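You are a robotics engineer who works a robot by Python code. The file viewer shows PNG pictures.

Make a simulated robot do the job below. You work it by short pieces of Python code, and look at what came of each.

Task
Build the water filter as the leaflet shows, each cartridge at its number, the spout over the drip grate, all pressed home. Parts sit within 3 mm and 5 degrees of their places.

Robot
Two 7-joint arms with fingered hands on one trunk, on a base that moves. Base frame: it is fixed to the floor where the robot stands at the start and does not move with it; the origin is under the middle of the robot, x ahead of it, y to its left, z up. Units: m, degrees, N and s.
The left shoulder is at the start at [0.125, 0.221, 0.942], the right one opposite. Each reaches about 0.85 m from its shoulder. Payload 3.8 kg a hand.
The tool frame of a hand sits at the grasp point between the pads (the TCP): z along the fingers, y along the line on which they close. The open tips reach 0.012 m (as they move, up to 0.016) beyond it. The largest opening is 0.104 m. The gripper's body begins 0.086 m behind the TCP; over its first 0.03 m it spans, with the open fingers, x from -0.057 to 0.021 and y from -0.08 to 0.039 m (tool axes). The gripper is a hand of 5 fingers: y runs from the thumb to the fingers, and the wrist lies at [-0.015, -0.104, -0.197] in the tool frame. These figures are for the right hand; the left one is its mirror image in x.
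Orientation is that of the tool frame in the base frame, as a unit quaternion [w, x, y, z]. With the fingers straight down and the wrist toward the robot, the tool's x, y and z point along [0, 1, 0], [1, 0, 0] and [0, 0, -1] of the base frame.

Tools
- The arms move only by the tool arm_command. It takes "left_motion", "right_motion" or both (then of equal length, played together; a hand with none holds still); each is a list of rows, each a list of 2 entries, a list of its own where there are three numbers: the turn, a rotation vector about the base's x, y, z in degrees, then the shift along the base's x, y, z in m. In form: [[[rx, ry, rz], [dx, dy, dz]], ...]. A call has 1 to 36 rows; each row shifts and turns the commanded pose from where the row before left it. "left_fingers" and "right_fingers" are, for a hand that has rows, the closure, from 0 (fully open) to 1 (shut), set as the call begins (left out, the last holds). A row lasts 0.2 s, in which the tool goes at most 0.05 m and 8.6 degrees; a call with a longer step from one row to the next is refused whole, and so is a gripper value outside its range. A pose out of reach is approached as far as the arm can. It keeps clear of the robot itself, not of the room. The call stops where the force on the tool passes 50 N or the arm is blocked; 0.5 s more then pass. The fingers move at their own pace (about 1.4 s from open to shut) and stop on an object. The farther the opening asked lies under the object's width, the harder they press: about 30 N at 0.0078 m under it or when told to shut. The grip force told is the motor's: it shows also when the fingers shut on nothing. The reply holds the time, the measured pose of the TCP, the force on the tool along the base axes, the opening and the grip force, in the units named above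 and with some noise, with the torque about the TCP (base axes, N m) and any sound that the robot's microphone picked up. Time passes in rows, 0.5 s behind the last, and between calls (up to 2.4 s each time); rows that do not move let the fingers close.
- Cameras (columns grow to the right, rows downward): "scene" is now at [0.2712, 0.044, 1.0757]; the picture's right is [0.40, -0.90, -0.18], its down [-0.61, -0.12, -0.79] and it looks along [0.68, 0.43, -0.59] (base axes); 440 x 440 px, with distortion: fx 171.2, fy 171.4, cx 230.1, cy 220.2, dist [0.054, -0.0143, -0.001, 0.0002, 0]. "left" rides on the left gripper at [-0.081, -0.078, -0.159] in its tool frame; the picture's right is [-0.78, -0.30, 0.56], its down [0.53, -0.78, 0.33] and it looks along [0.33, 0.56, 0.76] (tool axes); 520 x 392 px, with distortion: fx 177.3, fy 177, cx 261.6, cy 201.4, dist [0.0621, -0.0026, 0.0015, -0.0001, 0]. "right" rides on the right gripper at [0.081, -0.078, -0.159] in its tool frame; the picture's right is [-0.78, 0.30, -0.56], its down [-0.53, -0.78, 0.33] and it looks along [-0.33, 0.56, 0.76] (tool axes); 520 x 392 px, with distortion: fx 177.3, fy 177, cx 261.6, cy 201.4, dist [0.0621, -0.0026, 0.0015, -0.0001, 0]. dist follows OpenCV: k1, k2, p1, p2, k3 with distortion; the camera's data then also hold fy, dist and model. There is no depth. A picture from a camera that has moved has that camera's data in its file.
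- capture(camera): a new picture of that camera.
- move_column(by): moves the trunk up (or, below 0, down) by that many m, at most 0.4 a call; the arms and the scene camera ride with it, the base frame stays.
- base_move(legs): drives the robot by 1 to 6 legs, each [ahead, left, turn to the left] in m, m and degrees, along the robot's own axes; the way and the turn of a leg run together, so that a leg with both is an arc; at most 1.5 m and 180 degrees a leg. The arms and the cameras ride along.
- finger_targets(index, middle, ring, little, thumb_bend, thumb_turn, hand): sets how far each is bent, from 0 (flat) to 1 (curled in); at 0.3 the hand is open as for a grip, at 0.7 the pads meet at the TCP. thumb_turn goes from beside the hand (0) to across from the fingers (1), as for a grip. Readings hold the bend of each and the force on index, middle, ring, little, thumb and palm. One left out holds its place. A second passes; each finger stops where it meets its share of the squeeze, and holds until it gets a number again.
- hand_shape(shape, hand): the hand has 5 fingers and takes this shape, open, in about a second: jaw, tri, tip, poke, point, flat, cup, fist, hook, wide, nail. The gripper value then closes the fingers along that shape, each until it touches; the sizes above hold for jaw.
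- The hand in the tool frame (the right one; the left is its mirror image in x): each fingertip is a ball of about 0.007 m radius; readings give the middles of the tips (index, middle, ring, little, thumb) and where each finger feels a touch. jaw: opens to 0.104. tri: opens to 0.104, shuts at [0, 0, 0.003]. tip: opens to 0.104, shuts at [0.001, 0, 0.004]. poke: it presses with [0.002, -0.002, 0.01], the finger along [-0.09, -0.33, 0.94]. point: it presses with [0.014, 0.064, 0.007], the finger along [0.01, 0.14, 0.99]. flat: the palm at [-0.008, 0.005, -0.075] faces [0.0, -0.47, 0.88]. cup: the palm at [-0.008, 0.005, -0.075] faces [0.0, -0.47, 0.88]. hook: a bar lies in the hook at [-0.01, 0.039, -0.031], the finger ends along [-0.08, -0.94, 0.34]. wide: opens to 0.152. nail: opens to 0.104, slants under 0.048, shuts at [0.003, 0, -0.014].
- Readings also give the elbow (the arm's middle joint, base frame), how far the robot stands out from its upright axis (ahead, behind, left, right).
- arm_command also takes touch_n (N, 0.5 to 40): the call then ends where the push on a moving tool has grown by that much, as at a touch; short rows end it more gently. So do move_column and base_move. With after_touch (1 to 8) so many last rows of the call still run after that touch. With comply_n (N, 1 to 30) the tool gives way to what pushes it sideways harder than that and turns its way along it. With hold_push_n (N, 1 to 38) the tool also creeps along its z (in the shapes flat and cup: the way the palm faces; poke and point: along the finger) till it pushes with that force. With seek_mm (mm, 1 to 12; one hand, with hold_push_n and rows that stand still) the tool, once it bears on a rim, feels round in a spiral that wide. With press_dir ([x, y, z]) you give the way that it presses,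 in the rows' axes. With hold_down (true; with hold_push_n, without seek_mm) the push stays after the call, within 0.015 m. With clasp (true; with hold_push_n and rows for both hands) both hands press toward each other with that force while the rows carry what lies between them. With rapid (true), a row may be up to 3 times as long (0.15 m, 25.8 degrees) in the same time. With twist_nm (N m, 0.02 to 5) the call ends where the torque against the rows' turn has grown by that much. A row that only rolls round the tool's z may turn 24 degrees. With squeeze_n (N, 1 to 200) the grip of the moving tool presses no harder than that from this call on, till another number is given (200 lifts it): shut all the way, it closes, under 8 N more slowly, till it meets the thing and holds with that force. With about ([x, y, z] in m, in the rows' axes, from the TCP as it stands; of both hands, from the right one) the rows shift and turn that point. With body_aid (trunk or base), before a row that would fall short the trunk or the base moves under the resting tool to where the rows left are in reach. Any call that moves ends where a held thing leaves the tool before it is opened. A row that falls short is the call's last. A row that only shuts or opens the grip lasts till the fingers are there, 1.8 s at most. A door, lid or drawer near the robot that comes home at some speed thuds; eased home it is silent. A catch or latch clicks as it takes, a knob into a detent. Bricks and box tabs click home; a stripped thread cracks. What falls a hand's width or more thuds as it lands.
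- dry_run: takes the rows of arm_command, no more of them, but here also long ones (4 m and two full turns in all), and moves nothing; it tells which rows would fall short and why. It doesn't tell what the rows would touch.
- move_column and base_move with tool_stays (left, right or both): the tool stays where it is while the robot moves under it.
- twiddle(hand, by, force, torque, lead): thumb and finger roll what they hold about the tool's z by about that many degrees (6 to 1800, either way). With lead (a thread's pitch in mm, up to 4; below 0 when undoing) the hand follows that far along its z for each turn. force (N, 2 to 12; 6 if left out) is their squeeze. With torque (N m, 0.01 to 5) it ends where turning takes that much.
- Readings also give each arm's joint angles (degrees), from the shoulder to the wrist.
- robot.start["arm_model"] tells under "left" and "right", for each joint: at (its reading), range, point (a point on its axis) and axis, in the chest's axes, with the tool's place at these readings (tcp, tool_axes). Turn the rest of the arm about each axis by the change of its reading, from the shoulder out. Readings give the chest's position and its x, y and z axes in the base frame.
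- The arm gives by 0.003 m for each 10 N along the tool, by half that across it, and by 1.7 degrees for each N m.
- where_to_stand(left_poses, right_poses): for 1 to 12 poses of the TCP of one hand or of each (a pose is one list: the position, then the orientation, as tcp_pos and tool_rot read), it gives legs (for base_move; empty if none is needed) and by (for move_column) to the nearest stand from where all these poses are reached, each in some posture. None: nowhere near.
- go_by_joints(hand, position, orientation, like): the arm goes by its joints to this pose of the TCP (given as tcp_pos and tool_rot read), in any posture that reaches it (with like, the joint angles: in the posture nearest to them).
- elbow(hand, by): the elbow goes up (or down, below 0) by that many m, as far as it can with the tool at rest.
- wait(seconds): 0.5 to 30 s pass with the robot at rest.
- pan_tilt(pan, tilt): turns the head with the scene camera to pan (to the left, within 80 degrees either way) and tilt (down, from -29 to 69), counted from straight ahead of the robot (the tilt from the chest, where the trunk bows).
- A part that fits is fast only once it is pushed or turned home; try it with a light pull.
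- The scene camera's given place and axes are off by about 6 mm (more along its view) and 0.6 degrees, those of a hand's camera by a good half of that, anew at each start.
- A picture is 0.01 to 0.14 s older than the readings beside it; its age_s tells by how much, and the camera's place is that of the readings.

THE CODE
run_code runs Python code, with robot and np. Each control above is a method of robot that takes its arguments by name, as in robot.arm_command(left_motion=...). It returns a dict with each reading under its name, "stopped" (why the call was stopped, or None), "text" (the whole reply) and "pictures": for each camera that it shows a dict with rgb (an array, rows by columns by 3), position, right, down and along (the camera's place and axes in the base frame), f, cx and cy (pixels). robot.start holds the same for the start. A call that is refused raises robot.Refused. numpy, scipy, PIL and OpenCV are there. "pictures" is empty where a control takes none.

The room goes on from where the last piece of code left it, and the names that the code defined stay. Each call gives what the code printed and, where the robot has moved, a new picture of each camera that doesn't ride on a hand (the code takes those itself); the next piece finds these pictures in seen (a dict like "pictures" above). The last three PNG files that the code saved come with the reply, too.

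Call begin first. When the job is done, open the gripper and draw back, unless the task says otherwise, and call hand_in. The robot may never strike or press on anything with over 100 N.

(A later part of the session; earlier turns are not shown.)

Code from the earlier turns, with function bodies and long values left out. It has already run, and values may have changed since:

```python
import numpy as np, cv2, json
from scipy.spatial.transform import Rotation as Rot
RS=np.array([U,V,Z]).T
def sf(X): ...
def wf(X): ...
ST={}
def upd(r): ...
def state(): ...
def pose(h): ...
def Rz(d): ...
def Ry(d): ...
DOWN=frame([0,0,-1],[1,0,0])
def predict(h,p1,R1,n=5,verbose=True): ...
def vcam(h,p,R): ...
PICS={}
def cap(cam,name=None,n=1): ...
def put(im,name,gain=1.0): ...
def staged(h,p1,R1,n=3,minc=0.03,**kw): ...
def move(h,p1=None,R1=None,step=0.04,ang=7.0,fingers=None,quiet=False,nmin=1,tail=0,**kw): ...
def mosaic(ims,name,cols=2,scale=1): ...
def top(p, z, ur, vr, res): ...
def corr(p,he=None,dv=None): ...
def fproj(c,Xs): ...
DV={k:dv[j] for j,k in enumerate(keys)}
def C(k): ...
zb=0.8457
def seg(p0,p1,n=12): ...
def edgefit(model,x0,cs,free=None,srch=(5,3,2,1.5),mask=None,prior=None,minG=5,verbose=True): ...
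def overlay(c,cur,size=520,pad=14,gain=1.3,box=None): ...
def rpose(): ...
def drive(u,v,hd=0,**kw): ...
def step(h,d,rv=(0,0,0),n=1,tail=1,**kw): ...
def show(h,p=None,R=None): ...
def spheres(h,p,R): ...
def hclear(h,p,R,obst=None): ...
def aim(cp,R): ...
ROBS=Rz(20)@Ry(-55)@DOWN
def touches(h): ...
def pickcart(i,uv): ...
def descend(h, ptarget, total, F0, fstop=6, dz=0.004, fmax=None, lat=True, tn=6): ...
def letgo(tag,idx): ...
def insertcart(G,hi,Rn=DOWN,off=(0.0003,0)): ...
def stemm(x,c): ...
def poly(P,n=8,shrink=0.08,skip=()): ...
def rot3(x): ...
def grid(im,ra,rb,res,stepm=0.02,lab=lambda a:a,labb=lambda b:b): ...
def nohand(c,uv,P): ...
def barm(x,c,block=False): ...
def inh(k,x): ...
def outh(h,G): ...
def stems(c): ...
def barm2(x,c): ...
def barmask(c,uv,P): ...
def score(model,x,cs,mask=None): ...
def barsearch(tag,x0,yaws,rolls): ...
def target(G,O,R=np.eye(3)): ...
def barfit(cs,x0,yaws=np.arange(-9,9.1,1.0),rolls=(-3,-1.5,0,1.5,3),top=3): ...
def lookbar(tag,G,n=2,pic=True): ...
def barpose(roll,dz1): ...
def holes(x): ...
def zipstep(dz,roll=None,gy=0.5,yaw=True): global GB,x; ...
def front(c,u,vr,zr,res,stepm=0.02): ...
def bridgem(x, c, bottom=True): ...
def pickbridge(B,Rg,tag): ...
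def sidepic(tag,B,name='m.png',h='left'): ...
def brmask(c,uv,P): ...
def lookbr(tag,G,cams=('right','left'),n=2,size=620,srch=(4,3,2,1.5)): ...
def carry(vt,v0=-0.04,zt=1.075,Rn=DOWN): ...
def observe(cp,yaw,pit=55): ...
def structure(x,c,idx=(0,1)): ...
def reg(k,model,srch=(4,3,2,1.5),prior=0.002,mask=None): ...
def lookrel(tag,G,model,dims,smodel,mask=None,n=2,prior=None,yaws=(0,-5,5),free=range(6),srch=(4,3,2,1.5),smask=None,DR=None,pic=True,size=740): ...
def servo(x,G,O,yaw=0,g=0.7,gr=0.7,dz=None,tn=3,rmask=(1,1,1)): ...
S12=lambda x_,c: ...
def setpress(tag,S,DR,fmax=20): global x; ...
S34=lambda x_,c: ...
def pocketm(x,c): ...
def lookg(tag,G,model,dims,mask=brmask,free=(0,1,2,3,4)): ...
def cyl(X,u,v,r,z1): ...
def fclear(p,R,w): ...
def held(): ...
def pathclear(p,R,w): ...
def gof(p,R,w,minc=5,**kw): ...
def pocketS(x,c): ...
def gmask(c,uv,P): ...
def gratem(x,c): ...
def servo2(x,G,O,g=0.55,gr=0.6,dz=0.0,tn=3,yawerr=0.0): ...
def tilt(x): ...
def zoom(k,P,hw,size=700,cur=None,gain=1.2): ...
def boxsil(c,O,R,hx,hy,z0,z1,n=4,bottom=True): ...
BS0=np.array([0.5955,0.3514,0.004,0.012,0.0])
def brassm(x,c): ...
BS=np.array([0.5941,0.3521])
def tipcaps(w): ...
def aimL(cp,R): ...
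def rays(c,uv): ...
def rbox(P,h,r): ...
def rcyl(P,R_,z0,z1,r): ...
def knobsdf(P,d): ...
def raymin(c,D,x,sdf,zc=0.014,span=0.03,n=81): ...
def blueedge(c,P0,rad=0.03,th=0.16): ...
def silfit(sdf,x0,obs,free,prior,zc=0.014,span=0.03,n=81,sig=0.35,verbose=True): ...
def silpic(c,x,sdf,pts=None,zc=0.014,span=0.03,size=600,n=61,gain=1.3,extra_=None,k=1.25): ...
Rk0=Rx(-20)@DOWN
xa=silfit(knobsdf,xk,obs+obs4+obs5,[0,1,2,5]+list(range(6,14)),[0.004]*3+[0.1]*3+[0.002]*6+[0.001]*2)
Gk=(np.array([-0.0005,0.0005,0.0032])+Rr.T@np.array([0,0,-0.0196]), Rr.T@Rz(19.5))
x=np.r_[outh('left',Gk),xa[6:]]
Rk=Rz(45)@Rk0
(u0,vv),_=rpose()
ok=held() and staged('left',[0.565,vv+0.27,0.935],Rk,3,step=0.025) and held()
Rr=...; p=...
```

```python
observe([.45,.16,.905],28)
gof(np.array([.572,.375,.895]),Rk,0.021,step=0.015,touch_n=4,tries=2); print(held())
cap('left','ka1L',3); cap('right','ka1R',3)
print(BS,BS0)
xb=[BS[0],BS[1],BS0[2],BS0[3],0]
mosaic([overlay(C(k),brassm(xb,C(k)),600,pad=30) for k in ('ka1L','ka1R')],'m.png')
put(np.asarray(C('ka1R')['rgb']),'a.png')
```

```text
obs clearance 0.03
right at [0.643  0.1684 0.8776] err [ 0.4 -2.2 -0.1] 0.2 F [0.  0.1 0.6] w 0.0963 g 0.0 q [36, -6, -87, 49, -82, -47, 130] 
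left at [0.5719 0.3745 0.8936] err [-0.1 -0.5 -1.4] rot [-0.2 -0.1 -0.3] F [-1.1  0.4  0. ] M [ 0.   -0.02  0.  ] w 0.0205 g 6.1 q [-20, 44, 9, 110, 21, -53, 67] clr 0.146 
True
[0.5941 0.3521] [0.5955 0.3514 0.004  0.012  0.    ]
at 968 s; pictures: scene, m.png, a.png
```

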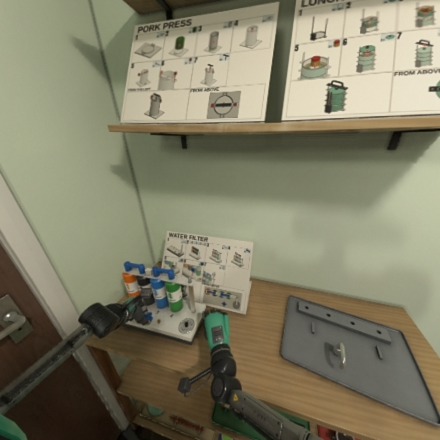

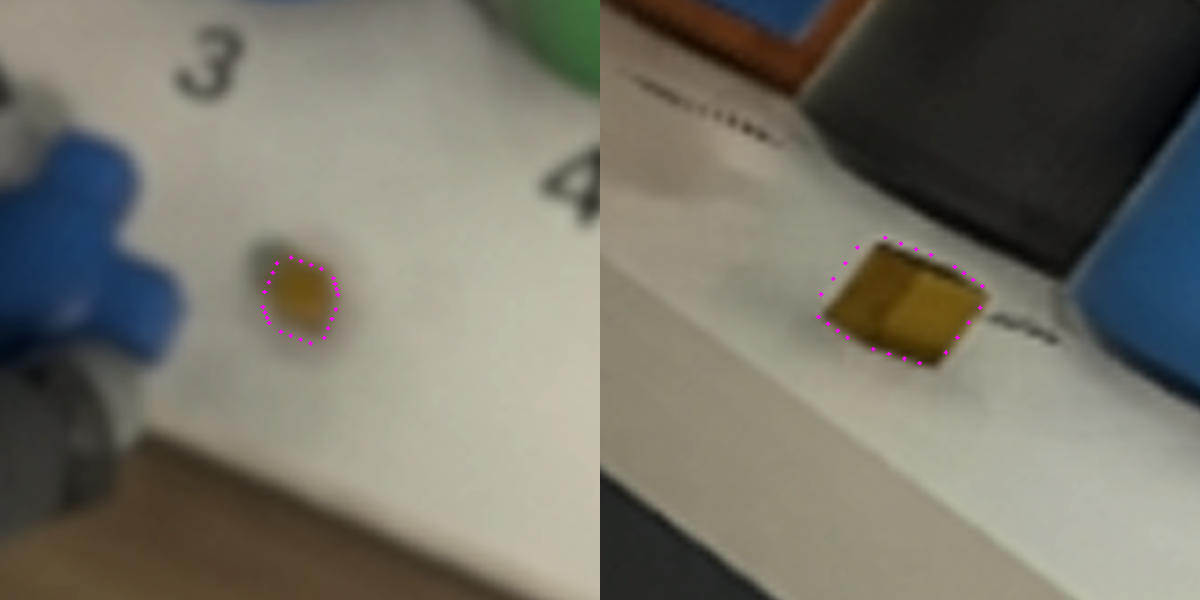

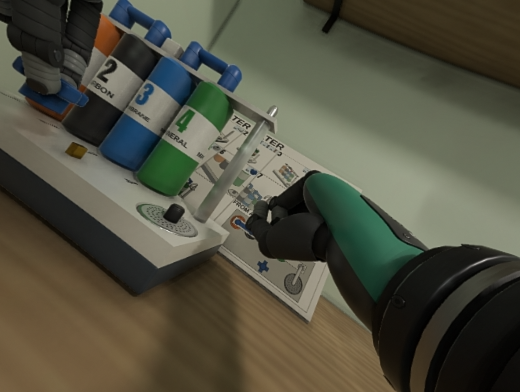

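```python
def stemm(x,c): return boxsil(c,np.array([BS[0],BS[1],zb])+np.array(x[:3]),np.eye(3),0.004,0.004,0,0.012)
dL=reg('ka1L',stemm,prior=0.0015); dR=reg('ka1R',stemm,prior=0.0015); print(dL*1000,dR*1000)
KD=list(xa[6:])
x0=np.r_[outh('left',Gk),KD]; x0[:3]-=dL
ob=[(C(k),blueedge(C(k),x0[:3]+[0,0,0.014],rad=0.022)) for k in ('ka1L','ka1R')]
x=silfit(knobsdf,x0,ob,range(6),[0.003]*3+[0.08]*3+[0.002]*8); print(x0[:3],x[:3],np.degrees(x[3:6]))
mosaic([silpic(c,x,knobsdf,uv,k=1.6,size=740,gain=1.7,extra_=stemm([0,0,0],c)) for c,uv in ob],'m.png')
```

```text
[ 1.1818  0.0901 -0.4416] [ 2.2434  1.3302 -0.8167]
sil n 191 med 0.25 inl 0.68 sd [ 0.22  0.26  0.12 13.61 11.41  9.09]
[0.5722 0.3736 0.8716] [0.5728 0.3743 0.8742] [-1.0445  0.2324 -1.3886]
at 968 s; pictures: m.png
```

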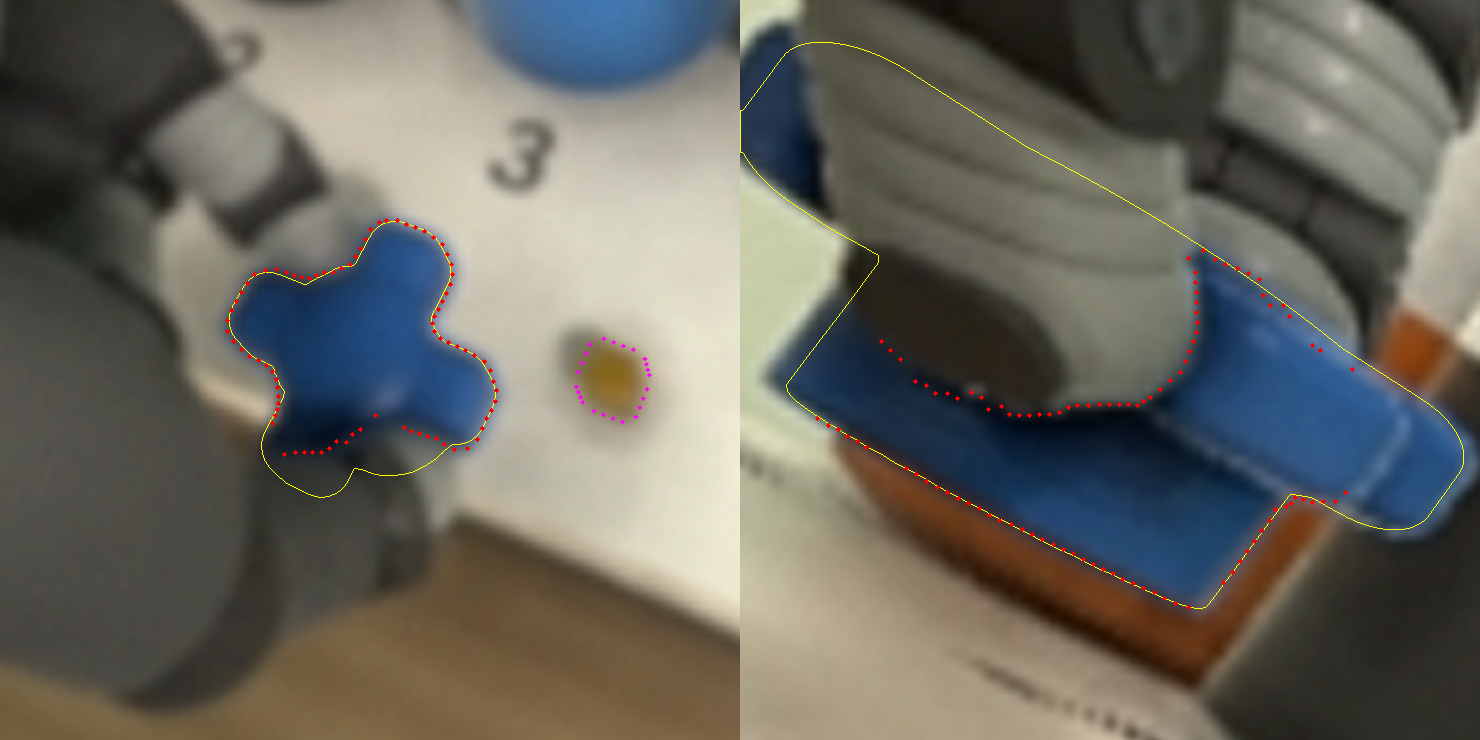

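```python
def kobs(ks,x0): return [(C(k),blueedge(C(k),x0[:3]+[0,0,0.014],rad=0.022 if k[-1]=='L' else 0.034)) for k in ks]
def keep(ob,x0,lo=-1.8,hi=2.5):
    out=[]
    for c,uv in ob:
        s=raymin(c,rays(c,uv),x0,knobsdf); out.append((c,uv[(s>lo)&(s<hi)]))
    return out
ob=keep(kobs(('ka1L','ka1R'),x),x)
x=silfit(knobsdf,x,ob,list(range(6))+[6,8,9,10,11,12],[0.003]*3+[0.08]*3+[0.001]*8); print(x[:3],np.degrees(x[3:6]),(x[6:]*1000).round(2))
KD=list(x[6:]); xr=x.copy(); xr[:3]+=dL; Gk=inh('ka1L',xr); print(Gk[0]*1000)
im1=[silpic(c,x,knobsdf,uv,k=1.3 if c['cam']=='left' else 2.2,size=600,gain=1.7) for c,uv in ob]
DRk={'left':dL,'right':dR}
def kpose(O,Rn=np.eye(3)):
    Rr=Rn@Gk[1].T; return np.array(O)+dL-Rr@Gk[0],Rr
pk,Rkk=kpose([BS[0],BS[1],zb+0.012+0.006]); print(pk,np.degrees(Rot.from_matrix(Rkk@Rk.T).as_rotvec()),fclear(pk,Rkk,0.021),fclear(pk-[0,0,0.018],Rkk,0.03))
gof(pk+[0,0,0.008],Rkk,0.021,step=0.01,touch_n=3,tries=2); gof(pk,Rkk,0.021,step=0.006,touch_n=3,tries=3)
def klook(tag,n=3,pic=True,rereg=True):
    global Gk
    for cam in ('left','right'):
        k=tag+cam[0].upper(); cap(cam,k,n); DV.pop(k,None); DV[k]=np.r_[0,0,0,-(C(k)['raw'][1].T@wf(DRk[cam]))]
    x0=np.r_[outh('left',Gk),KD]; x0[:3]-=DRk['left']
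    ob=keep(kobs((tag+'L',tag+'R'),x0),x0,-2.2,2.8); x=silfit(knobsdf,x0,ob,range(6),[0.002]*3+[0.05]*3+[0.001]*8)
    ob=keep(ob,x,-1.2,1.5); x=silfit(knobsdf,x,ob,range(6),[0.002]*3+[0.05]*3+[0.001]*8)
    xr=x.copy(); xr[:3]+=DRk['left']; G=inh(tag+'L',xr)
    print('knob-stem mm',((x[:3]-[BS[0],BS[1],zb])*1000).round(1),'rot',np.degrees(x[3:6]).round(1),'inhand',(G[0]*1000).round(1),'w',ST['left_gripper_width'],'F',sf(ST['left_contact_force']).round(1))
    if pic: mosaic([silpic(c,x,knobsdf,uv,k=1.5 if c['cam']=='left' else 2.2,size=740,gain=1.6,extra_=stemm([0,0,0],c)) for c,uv in ob],'m.png')
    return x,G
mosaic(im1,'a.png')
x,G=klook('ka2')
```

```text
sil n 190 med 0.12 inl 0.88 sd [ 0.19  0.28  0.1  14.61  8.3   7.53  0.15  0.19  0.17  0.11  0.11  0.44]
[0.573  0.3742 0.8742] [-1.1195 -0.4384 -1.9879] [10.51 25.29 18.52  5.63 19.35  6.06  3.04  1.31]
[ 5.2507  1.4013 19.1961]
[0.5932 0.352  0.8831] [0.8767 0.3128 1.6984] {'post': 80.8, 'cart': 10.6, 'bar': 38.3, 'bridge': 44.5} {'post': 76.1, 'cart': 7.7, 'bar': 48.0, 'bridge': 54.4}
left at [0.592  0.3512 0.8906] err [-1.3 -0.8 -0.5] rot [ 0.2 -0.   0.3] F [-0.2  0.2 -0.4] M [-0.   -0.01  0.  ] w 0.0205 g 6.3 q [-13, 40, 3, 109, 14, -59, 70] clr 0.15 
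left at [0.5947 0.353  0.8834] err [1.5 1.  0.3] rot [ 0.2 -0.  -0.2] F [ 0.1 -0.4 -0.4] M [ 0.   -0.02  0.02] w 0.0205 g 5.6 q [-12, 41, 1, 107, 14, -57, 70] clr 0.141 
sil n 159 med 0.21 inl 0.8 sd [ 0.24  0.29  0.12 15.4  11.54  9.26]
sil n 137 med 0.19 inl 0.93 sd [ 0.24  0.29  0.12 15.25 11.46  9.22]
knob-stem mm [-0.5 -0.7 17.3] rot [-0.2  0.1  0.9] inhand [ 5.8 -1.2 20.1] w 0.0205 F [ 0.1 -0.4 -0.4]
at 973 s; pictures: scene, a.png, m.png
```

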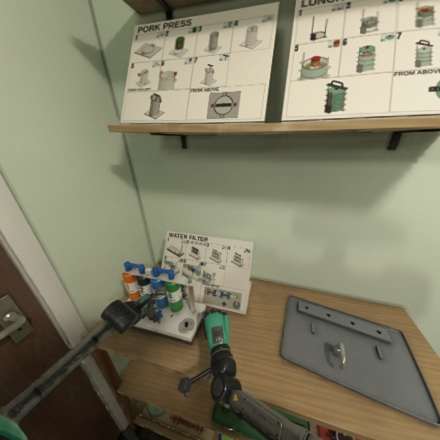

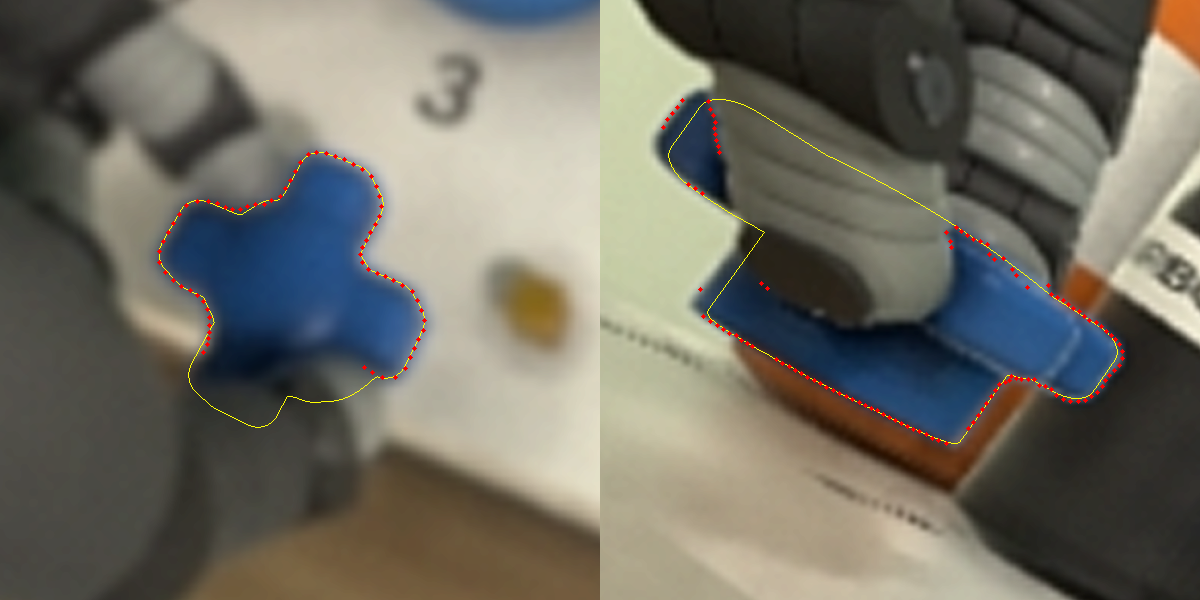

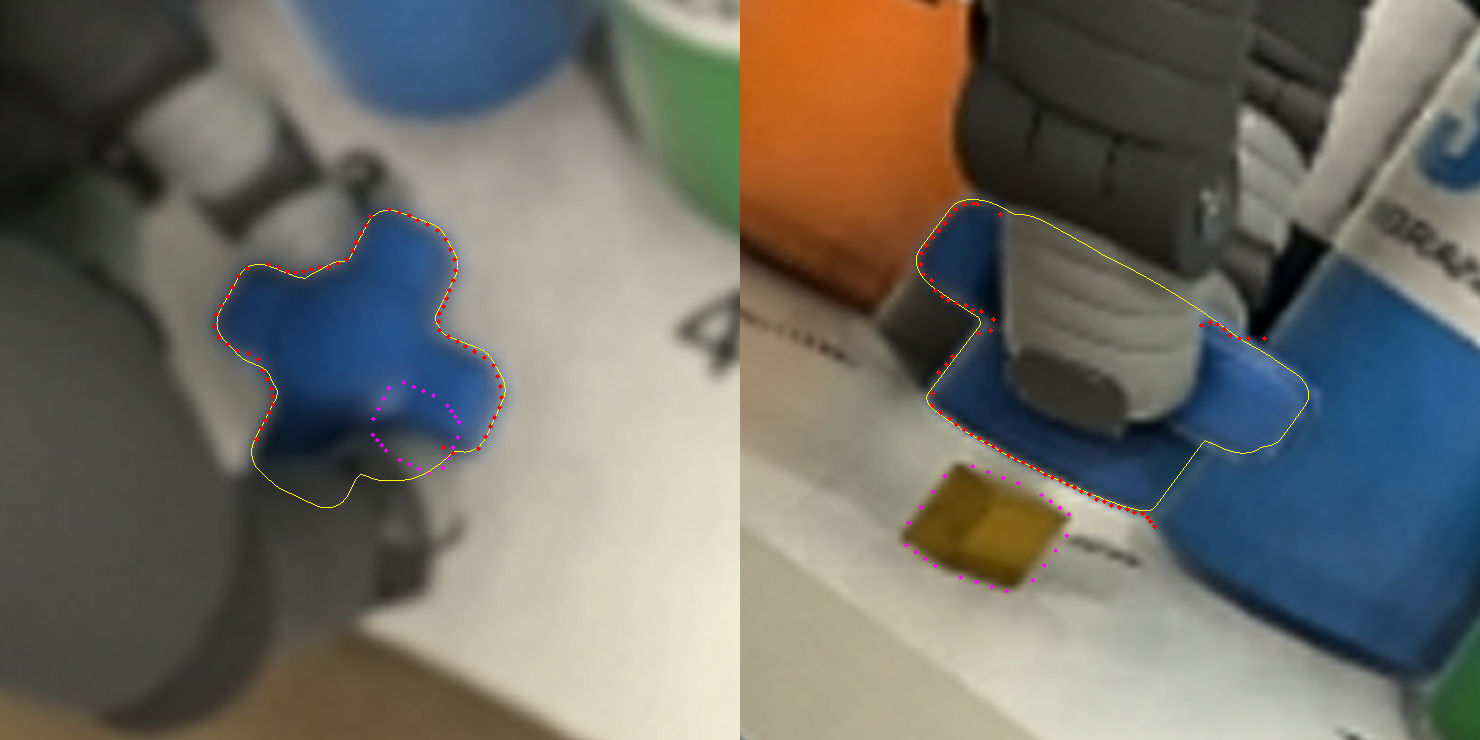

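```python
print((np.array(ST['left_fingertips'])*1000).round(1).tolist(),touches('left'))
cap('left','ka3L',3)
def fixed(k,box=(262,232,32),size=480,gain=1.6):
    im=overlay(C(k),[seg([0.5,0,0],[0.5,0,0.001],2)],size,box=box,gain=gain)
    for t in range(0,size,60): im[t,:]=(255,255,0); im[:,t]=(255,255,0)
    cv2.putText(im,k,(5,20),0,0.6,(255,0,0),2); return im
mosaic([fixed(k) for k in ('kn7','kn8','kn9','ka1L','ka2L','ka3L')],'m.png',cols=3)
for k in ('kn8','kn9','ka1L','ka2L','ka3L'):
    p,Rr=PICS[k]['tool']; pos,M=C(k)['raw']; print(k,(Rr.T@(sf(pos)-p)*1000).round(1),(Rr.T@RS.T@M)[:,2].round(4))
```

```text
[[-0.3, 17.0, 3.2], [8.0, -2.5, -58.5], [25.2, -4.4, -65.2], [36.9, -5.4, -70.7], [-0.6, -15.8, 3.8]] ['left_touch: [[-0.0012, 0.0119, 0.0028], -, -, -, [0.0001, -0.0108, 0.0029]]']
kn8 [ -82.6  -76.5 -157.7] [0.3347 0.5551 0.7615]
kn9 [ -79.7  -77.  -159.6] [0.3335 0.5558 0.7615]
ka1L [ -81.5  -77.  -158.3] [0.3344 0.5559 0.761 ]
ka2L [ -80.2  -79.2 -157.2] [0.3335 0.5551 0.762 ]
ka3L [ -80.2  -79.2 -157.2] [0.3335 0.5551 0.762 ]
at 973 s; pictures: m.png
```

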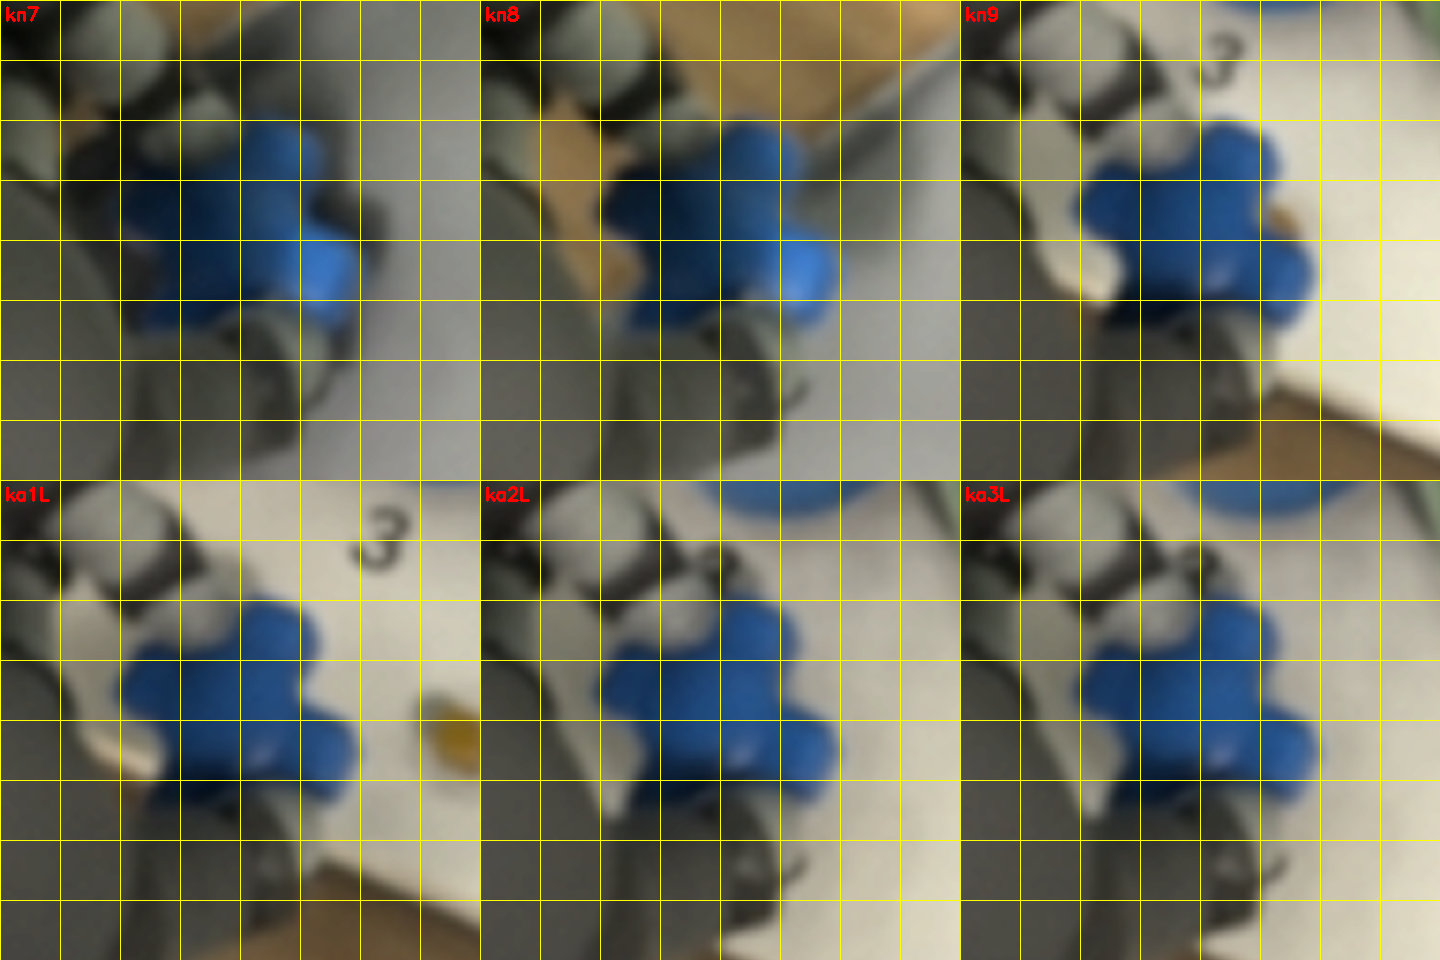

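```python
for i in range(6):
    if i%2: 
        r=upd(robot.wait(seconds=0.5)); print('wait',pose('left')[0],r['time_s'])
    r=robot.capture(camera='left'); pc=r['pictures']['left']
    print('cap ',sf(r['left_tcp_pos']) if 'left_tcp_pos' in r else list(r.keys())[:12],sf(pc['position']),r.get('time_s'))
```

```text
cap  ['stopped', 'text', 'taken', 'pictures'] [0.5568 0.2774 1.0574] None
wait [0.5946 0.353  0.8834] 973.3
cap  ['stopped', 'text', 'taken', 'pictures'] [0.5567 0.2774 1.0575] None
cap  ['stopped', 'text', 'taken', 'pictures'] [0.5567 0.2774 1.0575] None
wait [0.5945 0.353  0.8834] 973.9
cap  ['stopped', 'text', 'taken', 'pictures'] [0.5567 0.2774 1.0574] None
cap  ['stopped', 'text', 'taken', 'pictures'] [0.5567 0.2774 1.0574] None
wait [0.5945 0.3531 0.8834] 974.4
cap  ['stopped', 'text', 'taken', 'pictures'] [0.5567 0.2774 1.0575] None
at 974 s; pictures: scene
```

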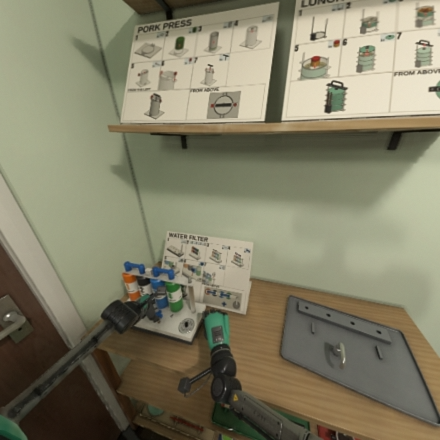

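```python
def shift(k1,k2,z,ur,vr,res=0.0003):
    a=cv2.cvtColor(top(corr(PICS[k1]),z,ur,vr,res),cv2.COLOR_RGB2GRAY).astype(np.float32); b=cv2.cvtColor(top(corr(PICS[k2]),z,ur,vr,res),cv2.COLOR_RGB2GRAY).astype(np.float32)
    f=lambda i_: cv2.GaussianBlur(i_,(0,0),1.5)-cv2.GaussianBlur(i_,(0,0),10)
    W=np.eye(2,3,dtype=np.float32); cc,W=cv2.findTransformECC(f(a),f(b),W,cv2.MOTION_TRANSLATION,(3,100,1e-6),None,1)
    return np.array([-W[1,2],-W[0,2]])*res*1000,round(cc,2)
for k in ('ka2L','kn9'):
    print(k,'numeral4',shift('ka1L',k,zb,(.612,.638),(.305,.335)),'edge+grate',shift('ka1L',k,zb,(.575,.60),(.22,.275)))
mosaic([top(corr(PICS[k]),zb,(.56,.66),(.21,.40),0.0003) for k in ('ka1L','ka2L','kn9')],'m.png')
```

```text
Traceback (most recent call last):
  File "code138", line 7, in <module>
    print(k,'numeral4',shift('ka1L',k,zb,(.612,.638),(.305,.335)),'edge+grate',shift('ka1L',k,zb,(.575,.60),(.22,.275)))
                                                                               ~~~~~^^^^^^^^^^^^^^^^^^^^^^^^^^^^^^^^^^^
  File "code138", line 4, in shift
    W=np.eye(2,3,dtype=np.float32); cc,W=cv2.findTransformECC(f(a),f(b),W,cv2.MOTION_TRANSLATION,(3,100,1e-6),None,1)
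                                         ~~~~~~~~~~~~~~~~~~~~^^^^^^^^^^^^^^^^^^^^^^^^^^^^^^^^^^^^^^^^^^^^^^^^^^^^^^^^
cv2.error: OpenCV(4.12.0) /io/opencv/modules/video/src/ecc.cpp:589: error: (-7:Iterations do not converge) The algorithm stopped before its convergence. The correlation is going to be minimized. Images may be uncorrelated or non-overlapped in function 'findTransformECC'
at 974 s; pictures: none, as the robot has not moved
```

```python
def shift(k1,k2,z,ur,vr,res=0.0002,m=0.005,raw=True):
    cc=(lambda k:corr(PICS[k])) if raw else C
    a=cv2.cvtColor(top(cc(k1),z,ur,vr,res),cv2.COLOR_RGB2GRAY).astype(np.float32); b=cv2.cvtColor(top(cc(k2),z,(ur[0]-m,ur[1]+m),(vr[0]-m,vr[1]+m),res),cv2.COLOR_RGB2GRAY).astype(np.float32)
    T=cv2.matchTemplate(b,a,cv2.TM_CCOEFF_NORMED); j=np.unravel_index(T.argmax(),T.shape)
    return (-(np.array(j)*res-m)*1000).round(1),round(float(T.max()),2)
for k in ('ka2L','kn9'):
    print(k,'numeral4',shift('ka1L',k,zb,(.610,.634),(.308,.332)),'grate',shift('ka1L',k,zb,(.575,.598),(.22,.275)),'corner',shift('ka1L',k,zb,(.56,.58),(.20,.225)))
mosaic([top(corr(PICS[k]),zb,(.56,.66),(.20,.40),0.0003) for k in ('ka1L','ka2L','kn9')],'m.png')
```

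```text
ka2L numeral4 (array([-2.2, -0.8]), 0.99) grate (array([-2. , -0.8]), 0.99) corner (array([-0.8, -0.8]), 0.98)
kn9 numeral4 (array([-0.8,  0.6]), 0.99) grate (array([-0.8,  0.2]), 0.97) corner (array([-0.6, -0.2]), 0.94)
at 974 s; pictures: m.png
```

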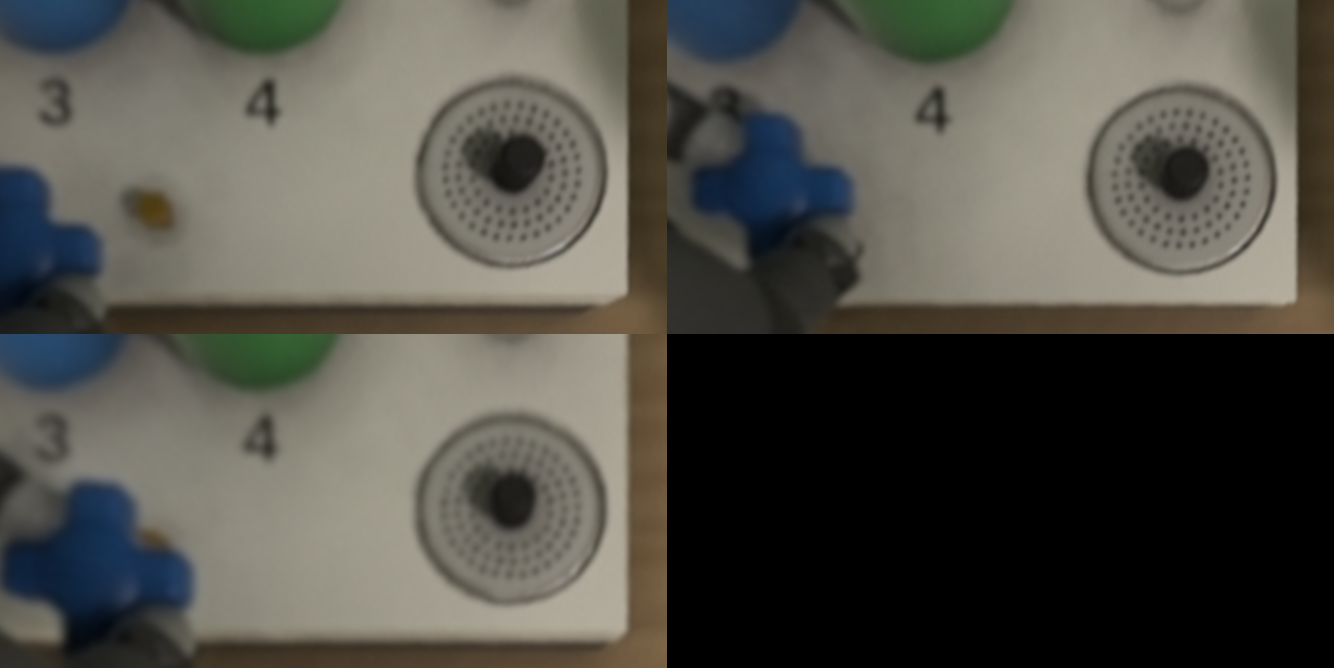

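```python
MO={}
for cam in ('left','right'):
    ps=[];ms=[]
    for k,p_ in PICS.items():
        if p_.get('cam')==cam and 'tool' in p_:
            p,Rr=p_['tool']; pos,M=corr(p_)['raw']; ps.append(Rr.T@(sf(pos)-p)); ms.append(Rr.T@RS.T@M)
    ps=np.array(ps); md=np.median(ps,0); ok=np.linalg.norm(ps-md,axis=1)<0.004
    MO[cam]=(ps[ok].mean(0),Rot.from_matrix(np.array(ms)[ok]).mean().as_matrix()); print(cam,ok.sum(),len(ok),MO[cam][0]*1000,ps[ok].std(0)*1000)
def tcpcam(k):
    p_=PICS[k]; p,Rr=p_['tool']; o,M=MO[p_['cam']]; p_['raw']=(wf(p+Rr@o),RS@Rr@M)
for k in ('ka1L','ka1R','ka2L','ka2R','kn9','ka3L'): tcpcam(k)
for k in ('ka2L','kn9'):
    print(k,'numeral4',shift('ka1L',k,zb,(.610,.634),(.308,.332)),'grate',shift('ka1L',k,zb,(.575,.598),(.22,.275)))
_cap0=cap
def cap(cam,name=None,n=1):
    p=_cap0(cam,name,n)
    if name and cam!='scene': tcpcam(name)
    return p
dL=reg('ka1L',stemm,prior=0.0015); dR=reg('ka1R',stemm,prior=0.0015); print(dL*1000,dR*1000); DRk={'left':dL,'right':dR}
x,G=klook('ka4'); Gk=G
```

```text
left 88 88 [ -80.5364  -78.0521 -158.3949] [0.7788 0.9989 0.8556]
right 60 60 [  80.5777  -78.7649 -159.2377] [0.6705 0.8622 0.7983]
ka2L numeral4 (array([0.4, 0.8]), 0.99) grate (array([0.2, 0.2]), 0.98)
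kn9 numeral4 (array([ 0.2, -0.8]), 0.99) grate (array([ 0.4, -1.2]), 0.97)
[-0.0382 -0.0507 -0.7736] [ 2.2999  1.0278 -0.7137]
sil n 158 med 0.15 inl 0.81 sd [ 0.25  0.32  0.14 16.43 12.42  7.12]
sil n 135 med 0.14 inl 0.93 sd [ 0.24  0.32  0.12 16.65 11.87  7.01]
knob-stem mm [ 2.   2.7 16.1] rot [ 2.3 -0.6  0.2] inhand [ 7.3  2.1 21.2] w 0.0205 F [-0.7  0.3 -0.9]
at 974 s; pictures: m.png
```

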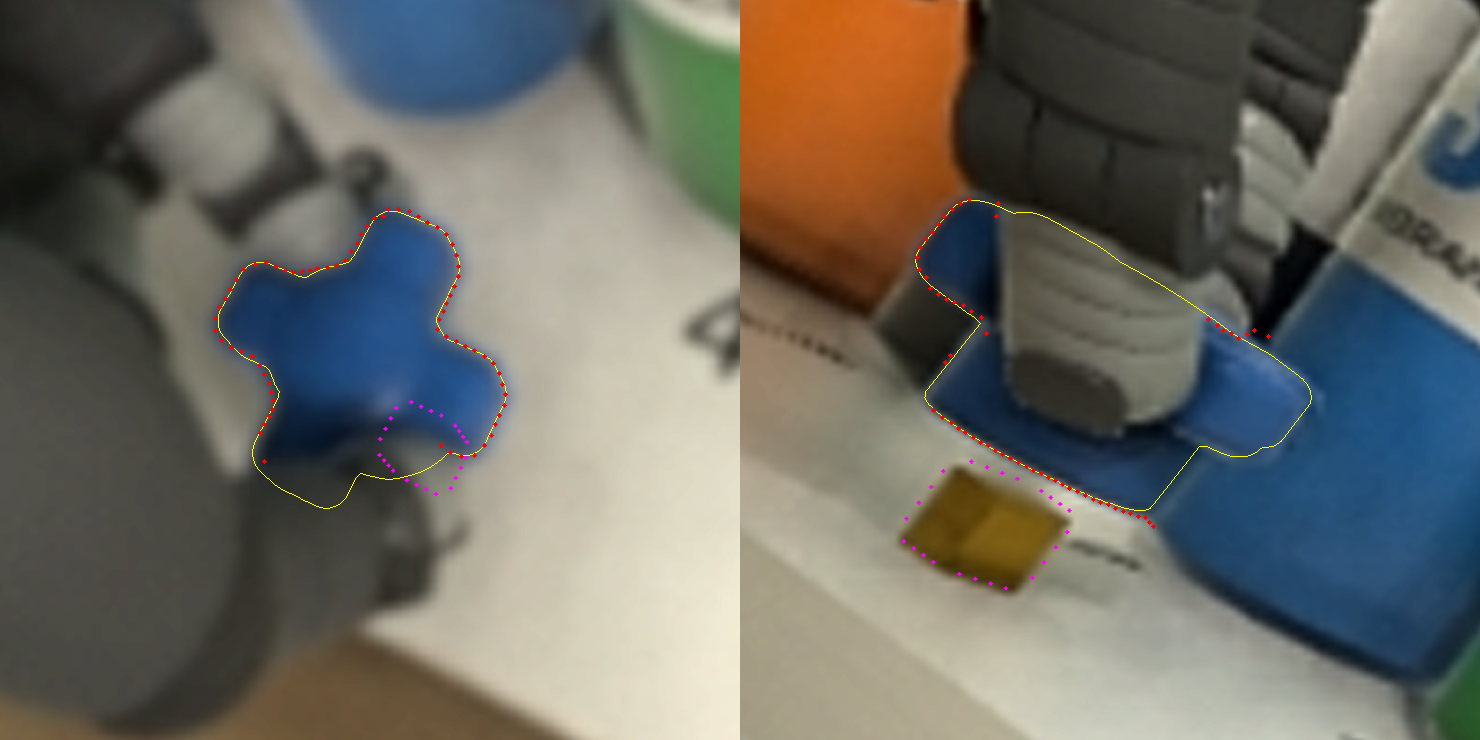

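```python
def setd(k,d): DV.pop(k,None); DV[k]=np.r_[0,0,0,-(C(k)['raw'][1].T@wf(d))]
def klook(tag,n=3,pic=True,regR=True):
    for cam in ('left','right'): cap(cam,tag+cam[0].upper(),n)
    s,q=shift('ka1L',tag+'L',zb,(.610,.634),(.308,.332),res=0.0001,m=0.004); dl=dL+np.r_[s/1000,0]; setd(tag+'L',dl)
    if regR:
        setd(tag+'R',DRk['right']); e=edgefit(stemm,[0,0,0],[C(tag+'R')],srch=(2,1.5),prior=[0.0007]*3,verbose=False); DRk['right']=DRk['right']+e
    setd(tag+'R',DRk['right'])
    x0=np.r_[outh('left',Gk),KD]; x0[:3]-=dl
    ob=keep(kobs((tag+'L',tag+'R'),x0),x0,-2.2,2.8); x=silfit(knobsdf,x0,ob,range(6),[0.002]*3+[0.05]*3+[0.001]*8,verbose=False)
    ob=keep(ob,x,-1.2,1.5); x=silfit(knobsdf,x,ob,range(6),[0.002]*3+[0.05]*3+[0.001]*8,verbose=False)
    xr=x.copy(); xr[:3]+=dl; G=inh(tag+'L',xr)
    print('knob-stem mm',((x[:3]-[BS[0],BS[1],zb])*1000).round(1),'rot',np.degrees(x[3:6]).round(1),'inhand',(G[0]*1000).round(1),'reg',s,q,(DRk['right']*1000).round(1),'w',ST['left_gripper_width'],'F',sf(ST['left_contact_force']).round(1))
    if pic: mosaic([silpic(c,x,knobsdf,uv,k=1.5 if c['cam']=='left' else 2.2,size=740,gain=1.6,extra_=stemm([0,0,0],c)) for c,uv in ob],'m.png')
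    return x,G
x,G=klook('ka5')
for i in range(3):
    servo2(x,G,BS,g=0.8,gr=0.5,dz=0.0007 if x[2]-zb>0.0145 else 0,yawerr=-np.degrees(x[5])*0.5); x,G=klook('ka6')
    if np.linalg.norm(x[:2]-BS)<0.0006: break
```

```text
knob-stem mm [ 1.9  1.4 17. ] rot [ 1.8 -1.4 -0.1] inhand [ 6.6  1.8 20.5] reg [0.2 0.8] 0.99 [ 2.3  1.4 -1.5] w 0.0205 F [-0.7  0.3 -0.9]
knob-stem mm [ 0.1  0.1 15.2] rot [-0.2 -0.5  0.1] inhand [ 6.1  0.9 19.7] reg [-0.6  0.3] 0.99 [ 2.3  1.5 -1.3] w 0.0205 F [-0.3 -0.1 -0.3]
at 975 s; pictures: scene, m.png
```

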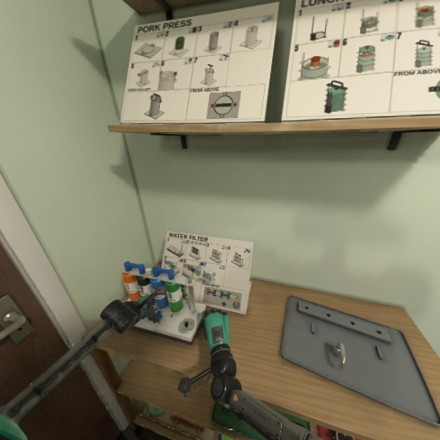

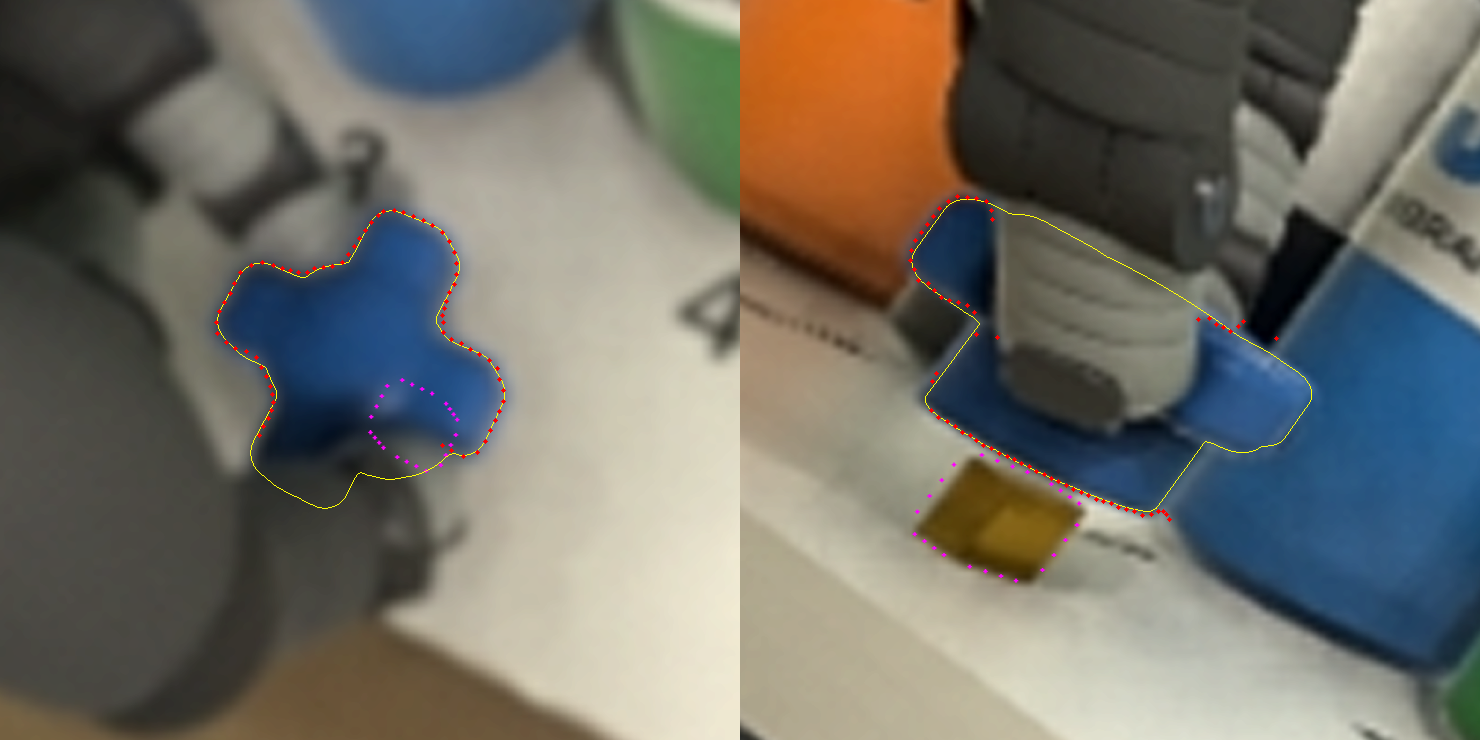

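```python
Gk=G
r=step('left',[0,0,-0.006],n=4,tail=2,touch_n=2.5); print(r['stopped']); show('left'); print(touches('left'))
x,G=klook('ka7',regR=False)
```

```text
None
left at [0.5926 0.3537 0.8748]   F [ 0.5  0.4 -1.4] M [ 0.01 -0.04 -0.03] w 0.0205 g 6.1 q [-12, 40, 1, 106, 15, -56, 70] clr 0.134 
['left_touch: [[-0.0008, 0.0121, 0.0029], -, -, -, [-0.0005, -0.0108, 0.0027]]']
knob-stem mm [0.8 1.4 9.4] rot [ 0.1 -1.6  0. ] inhand [ 5.8  1.2 19.7] reg [-0.8  0.2] 0.99 [ 2.3  1.5 -1.3] w 0.0205 F [ 0.5  0.4 -1.4]
at 976 s; pictures: scene, m.png
```

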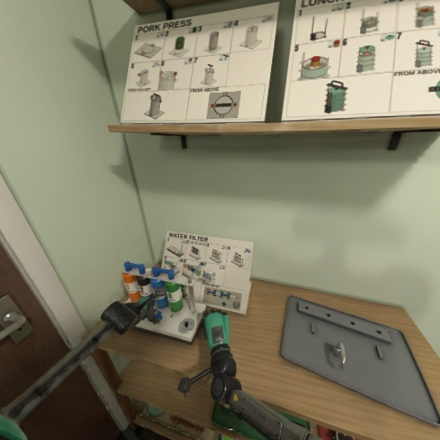

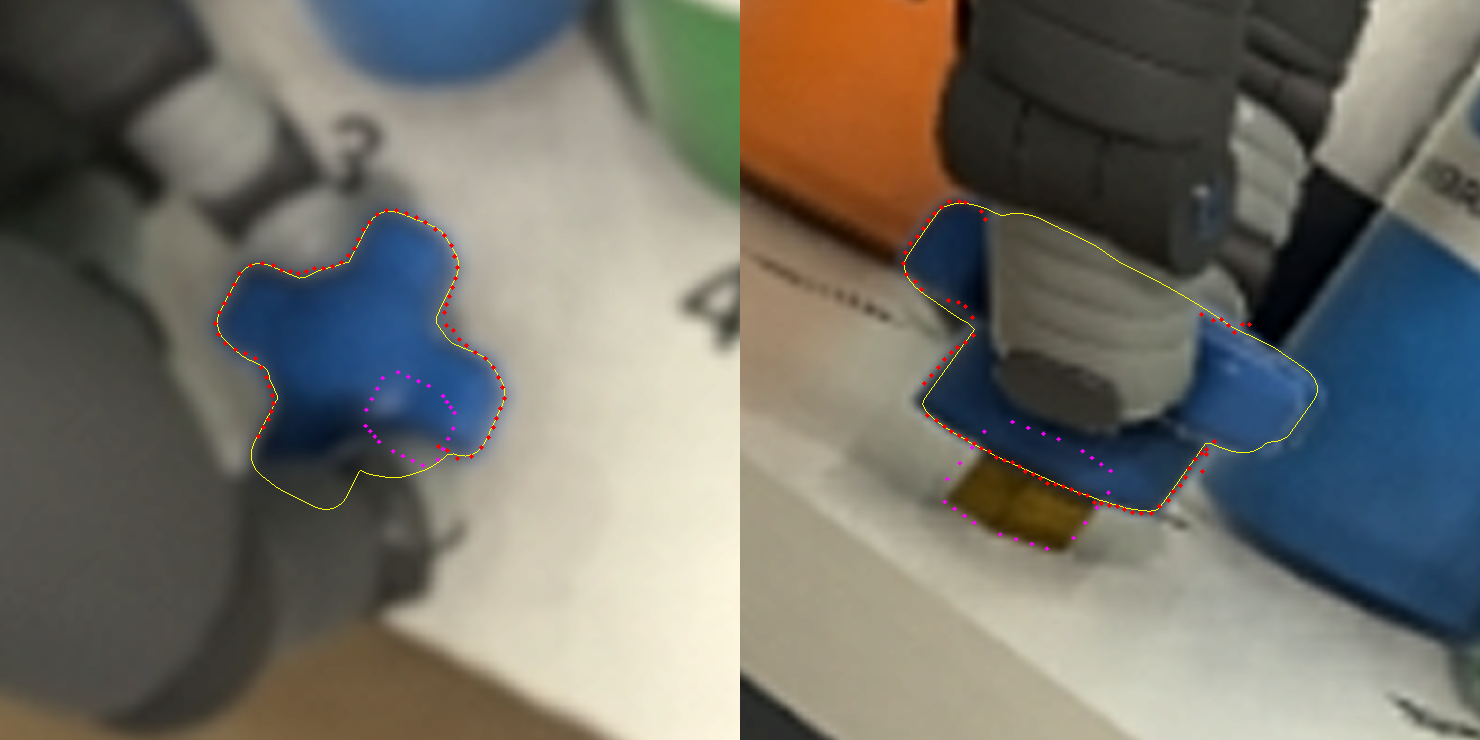

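```python
for i in range(4):
    e=(BS-x[:2])*0.5; h=x[2]-zb
    r=step('left',[e[0],e[1],-min(0.004,h+0.001)],n=3,tail=2,touch_n=3); print(r['stopped'],touches('left'),ST['left_finger forces'])
    x,G=klook('ka8',regR=False,n=2)
    if r['stopped'] or x[2]-zb<0.0008 or sf(ST['left_contact_force'])[2]>2.5: break
```

```text
None ['left_touch: [[-0.0004, 0.0129, 0.0046], -, -, -, [-0.0001, -0.0111, 0.0036]]'] [5.6, 0.0, 0.1, 0.0, 5.0, 0.0]
knob-stem mm [0.5 0.  5.5] rot [-0.1 -2.1  0. ] inhand [ 5.8  1.8 20.3] reg [-0.4  1.1] 0.99 [ 2.3  1.5 -1.3] w 0.0204 F [0.7 1.2 1.3]
None ['left_touch: [[0.0011, 0.0129, 0.0037], -, -, -, [0.0, -0.0106, 0.0026]]'] [5.6, 0.0, 0.0, 0.0, 5.0, 0.1]
knob-stem mm [0.3 0.2 1.7] rot [ 1.2 -0.7 -0.2] inhand [ 6.2  1.6 19.1] reg [-0.3 -0.1] 0.99 [ 2.3  1.5 -1.3] w 0.0204 F [ 0.4 -0.1 -0.2]
None ['left_touch: [[-0.0004, 0.0134, 0.0039], -, -, -, [0.0002, -0.0102, 0.0027]]'] [2.3, 0.0, 0.0, 0.0, 3.0, 0.0]
knob-stem mm [ 0.6 -0.3 -0.8] rot [-0.6  0.7  0.1] inhand [ 6.2  0.2 18.8] reg [-0.4 -0.8] 0.99 [ 2.3  1.5 -1.3] w 0.0213 F [-0.8  0.2  1.6]
at 980 s; pictures: scene, m.png
```

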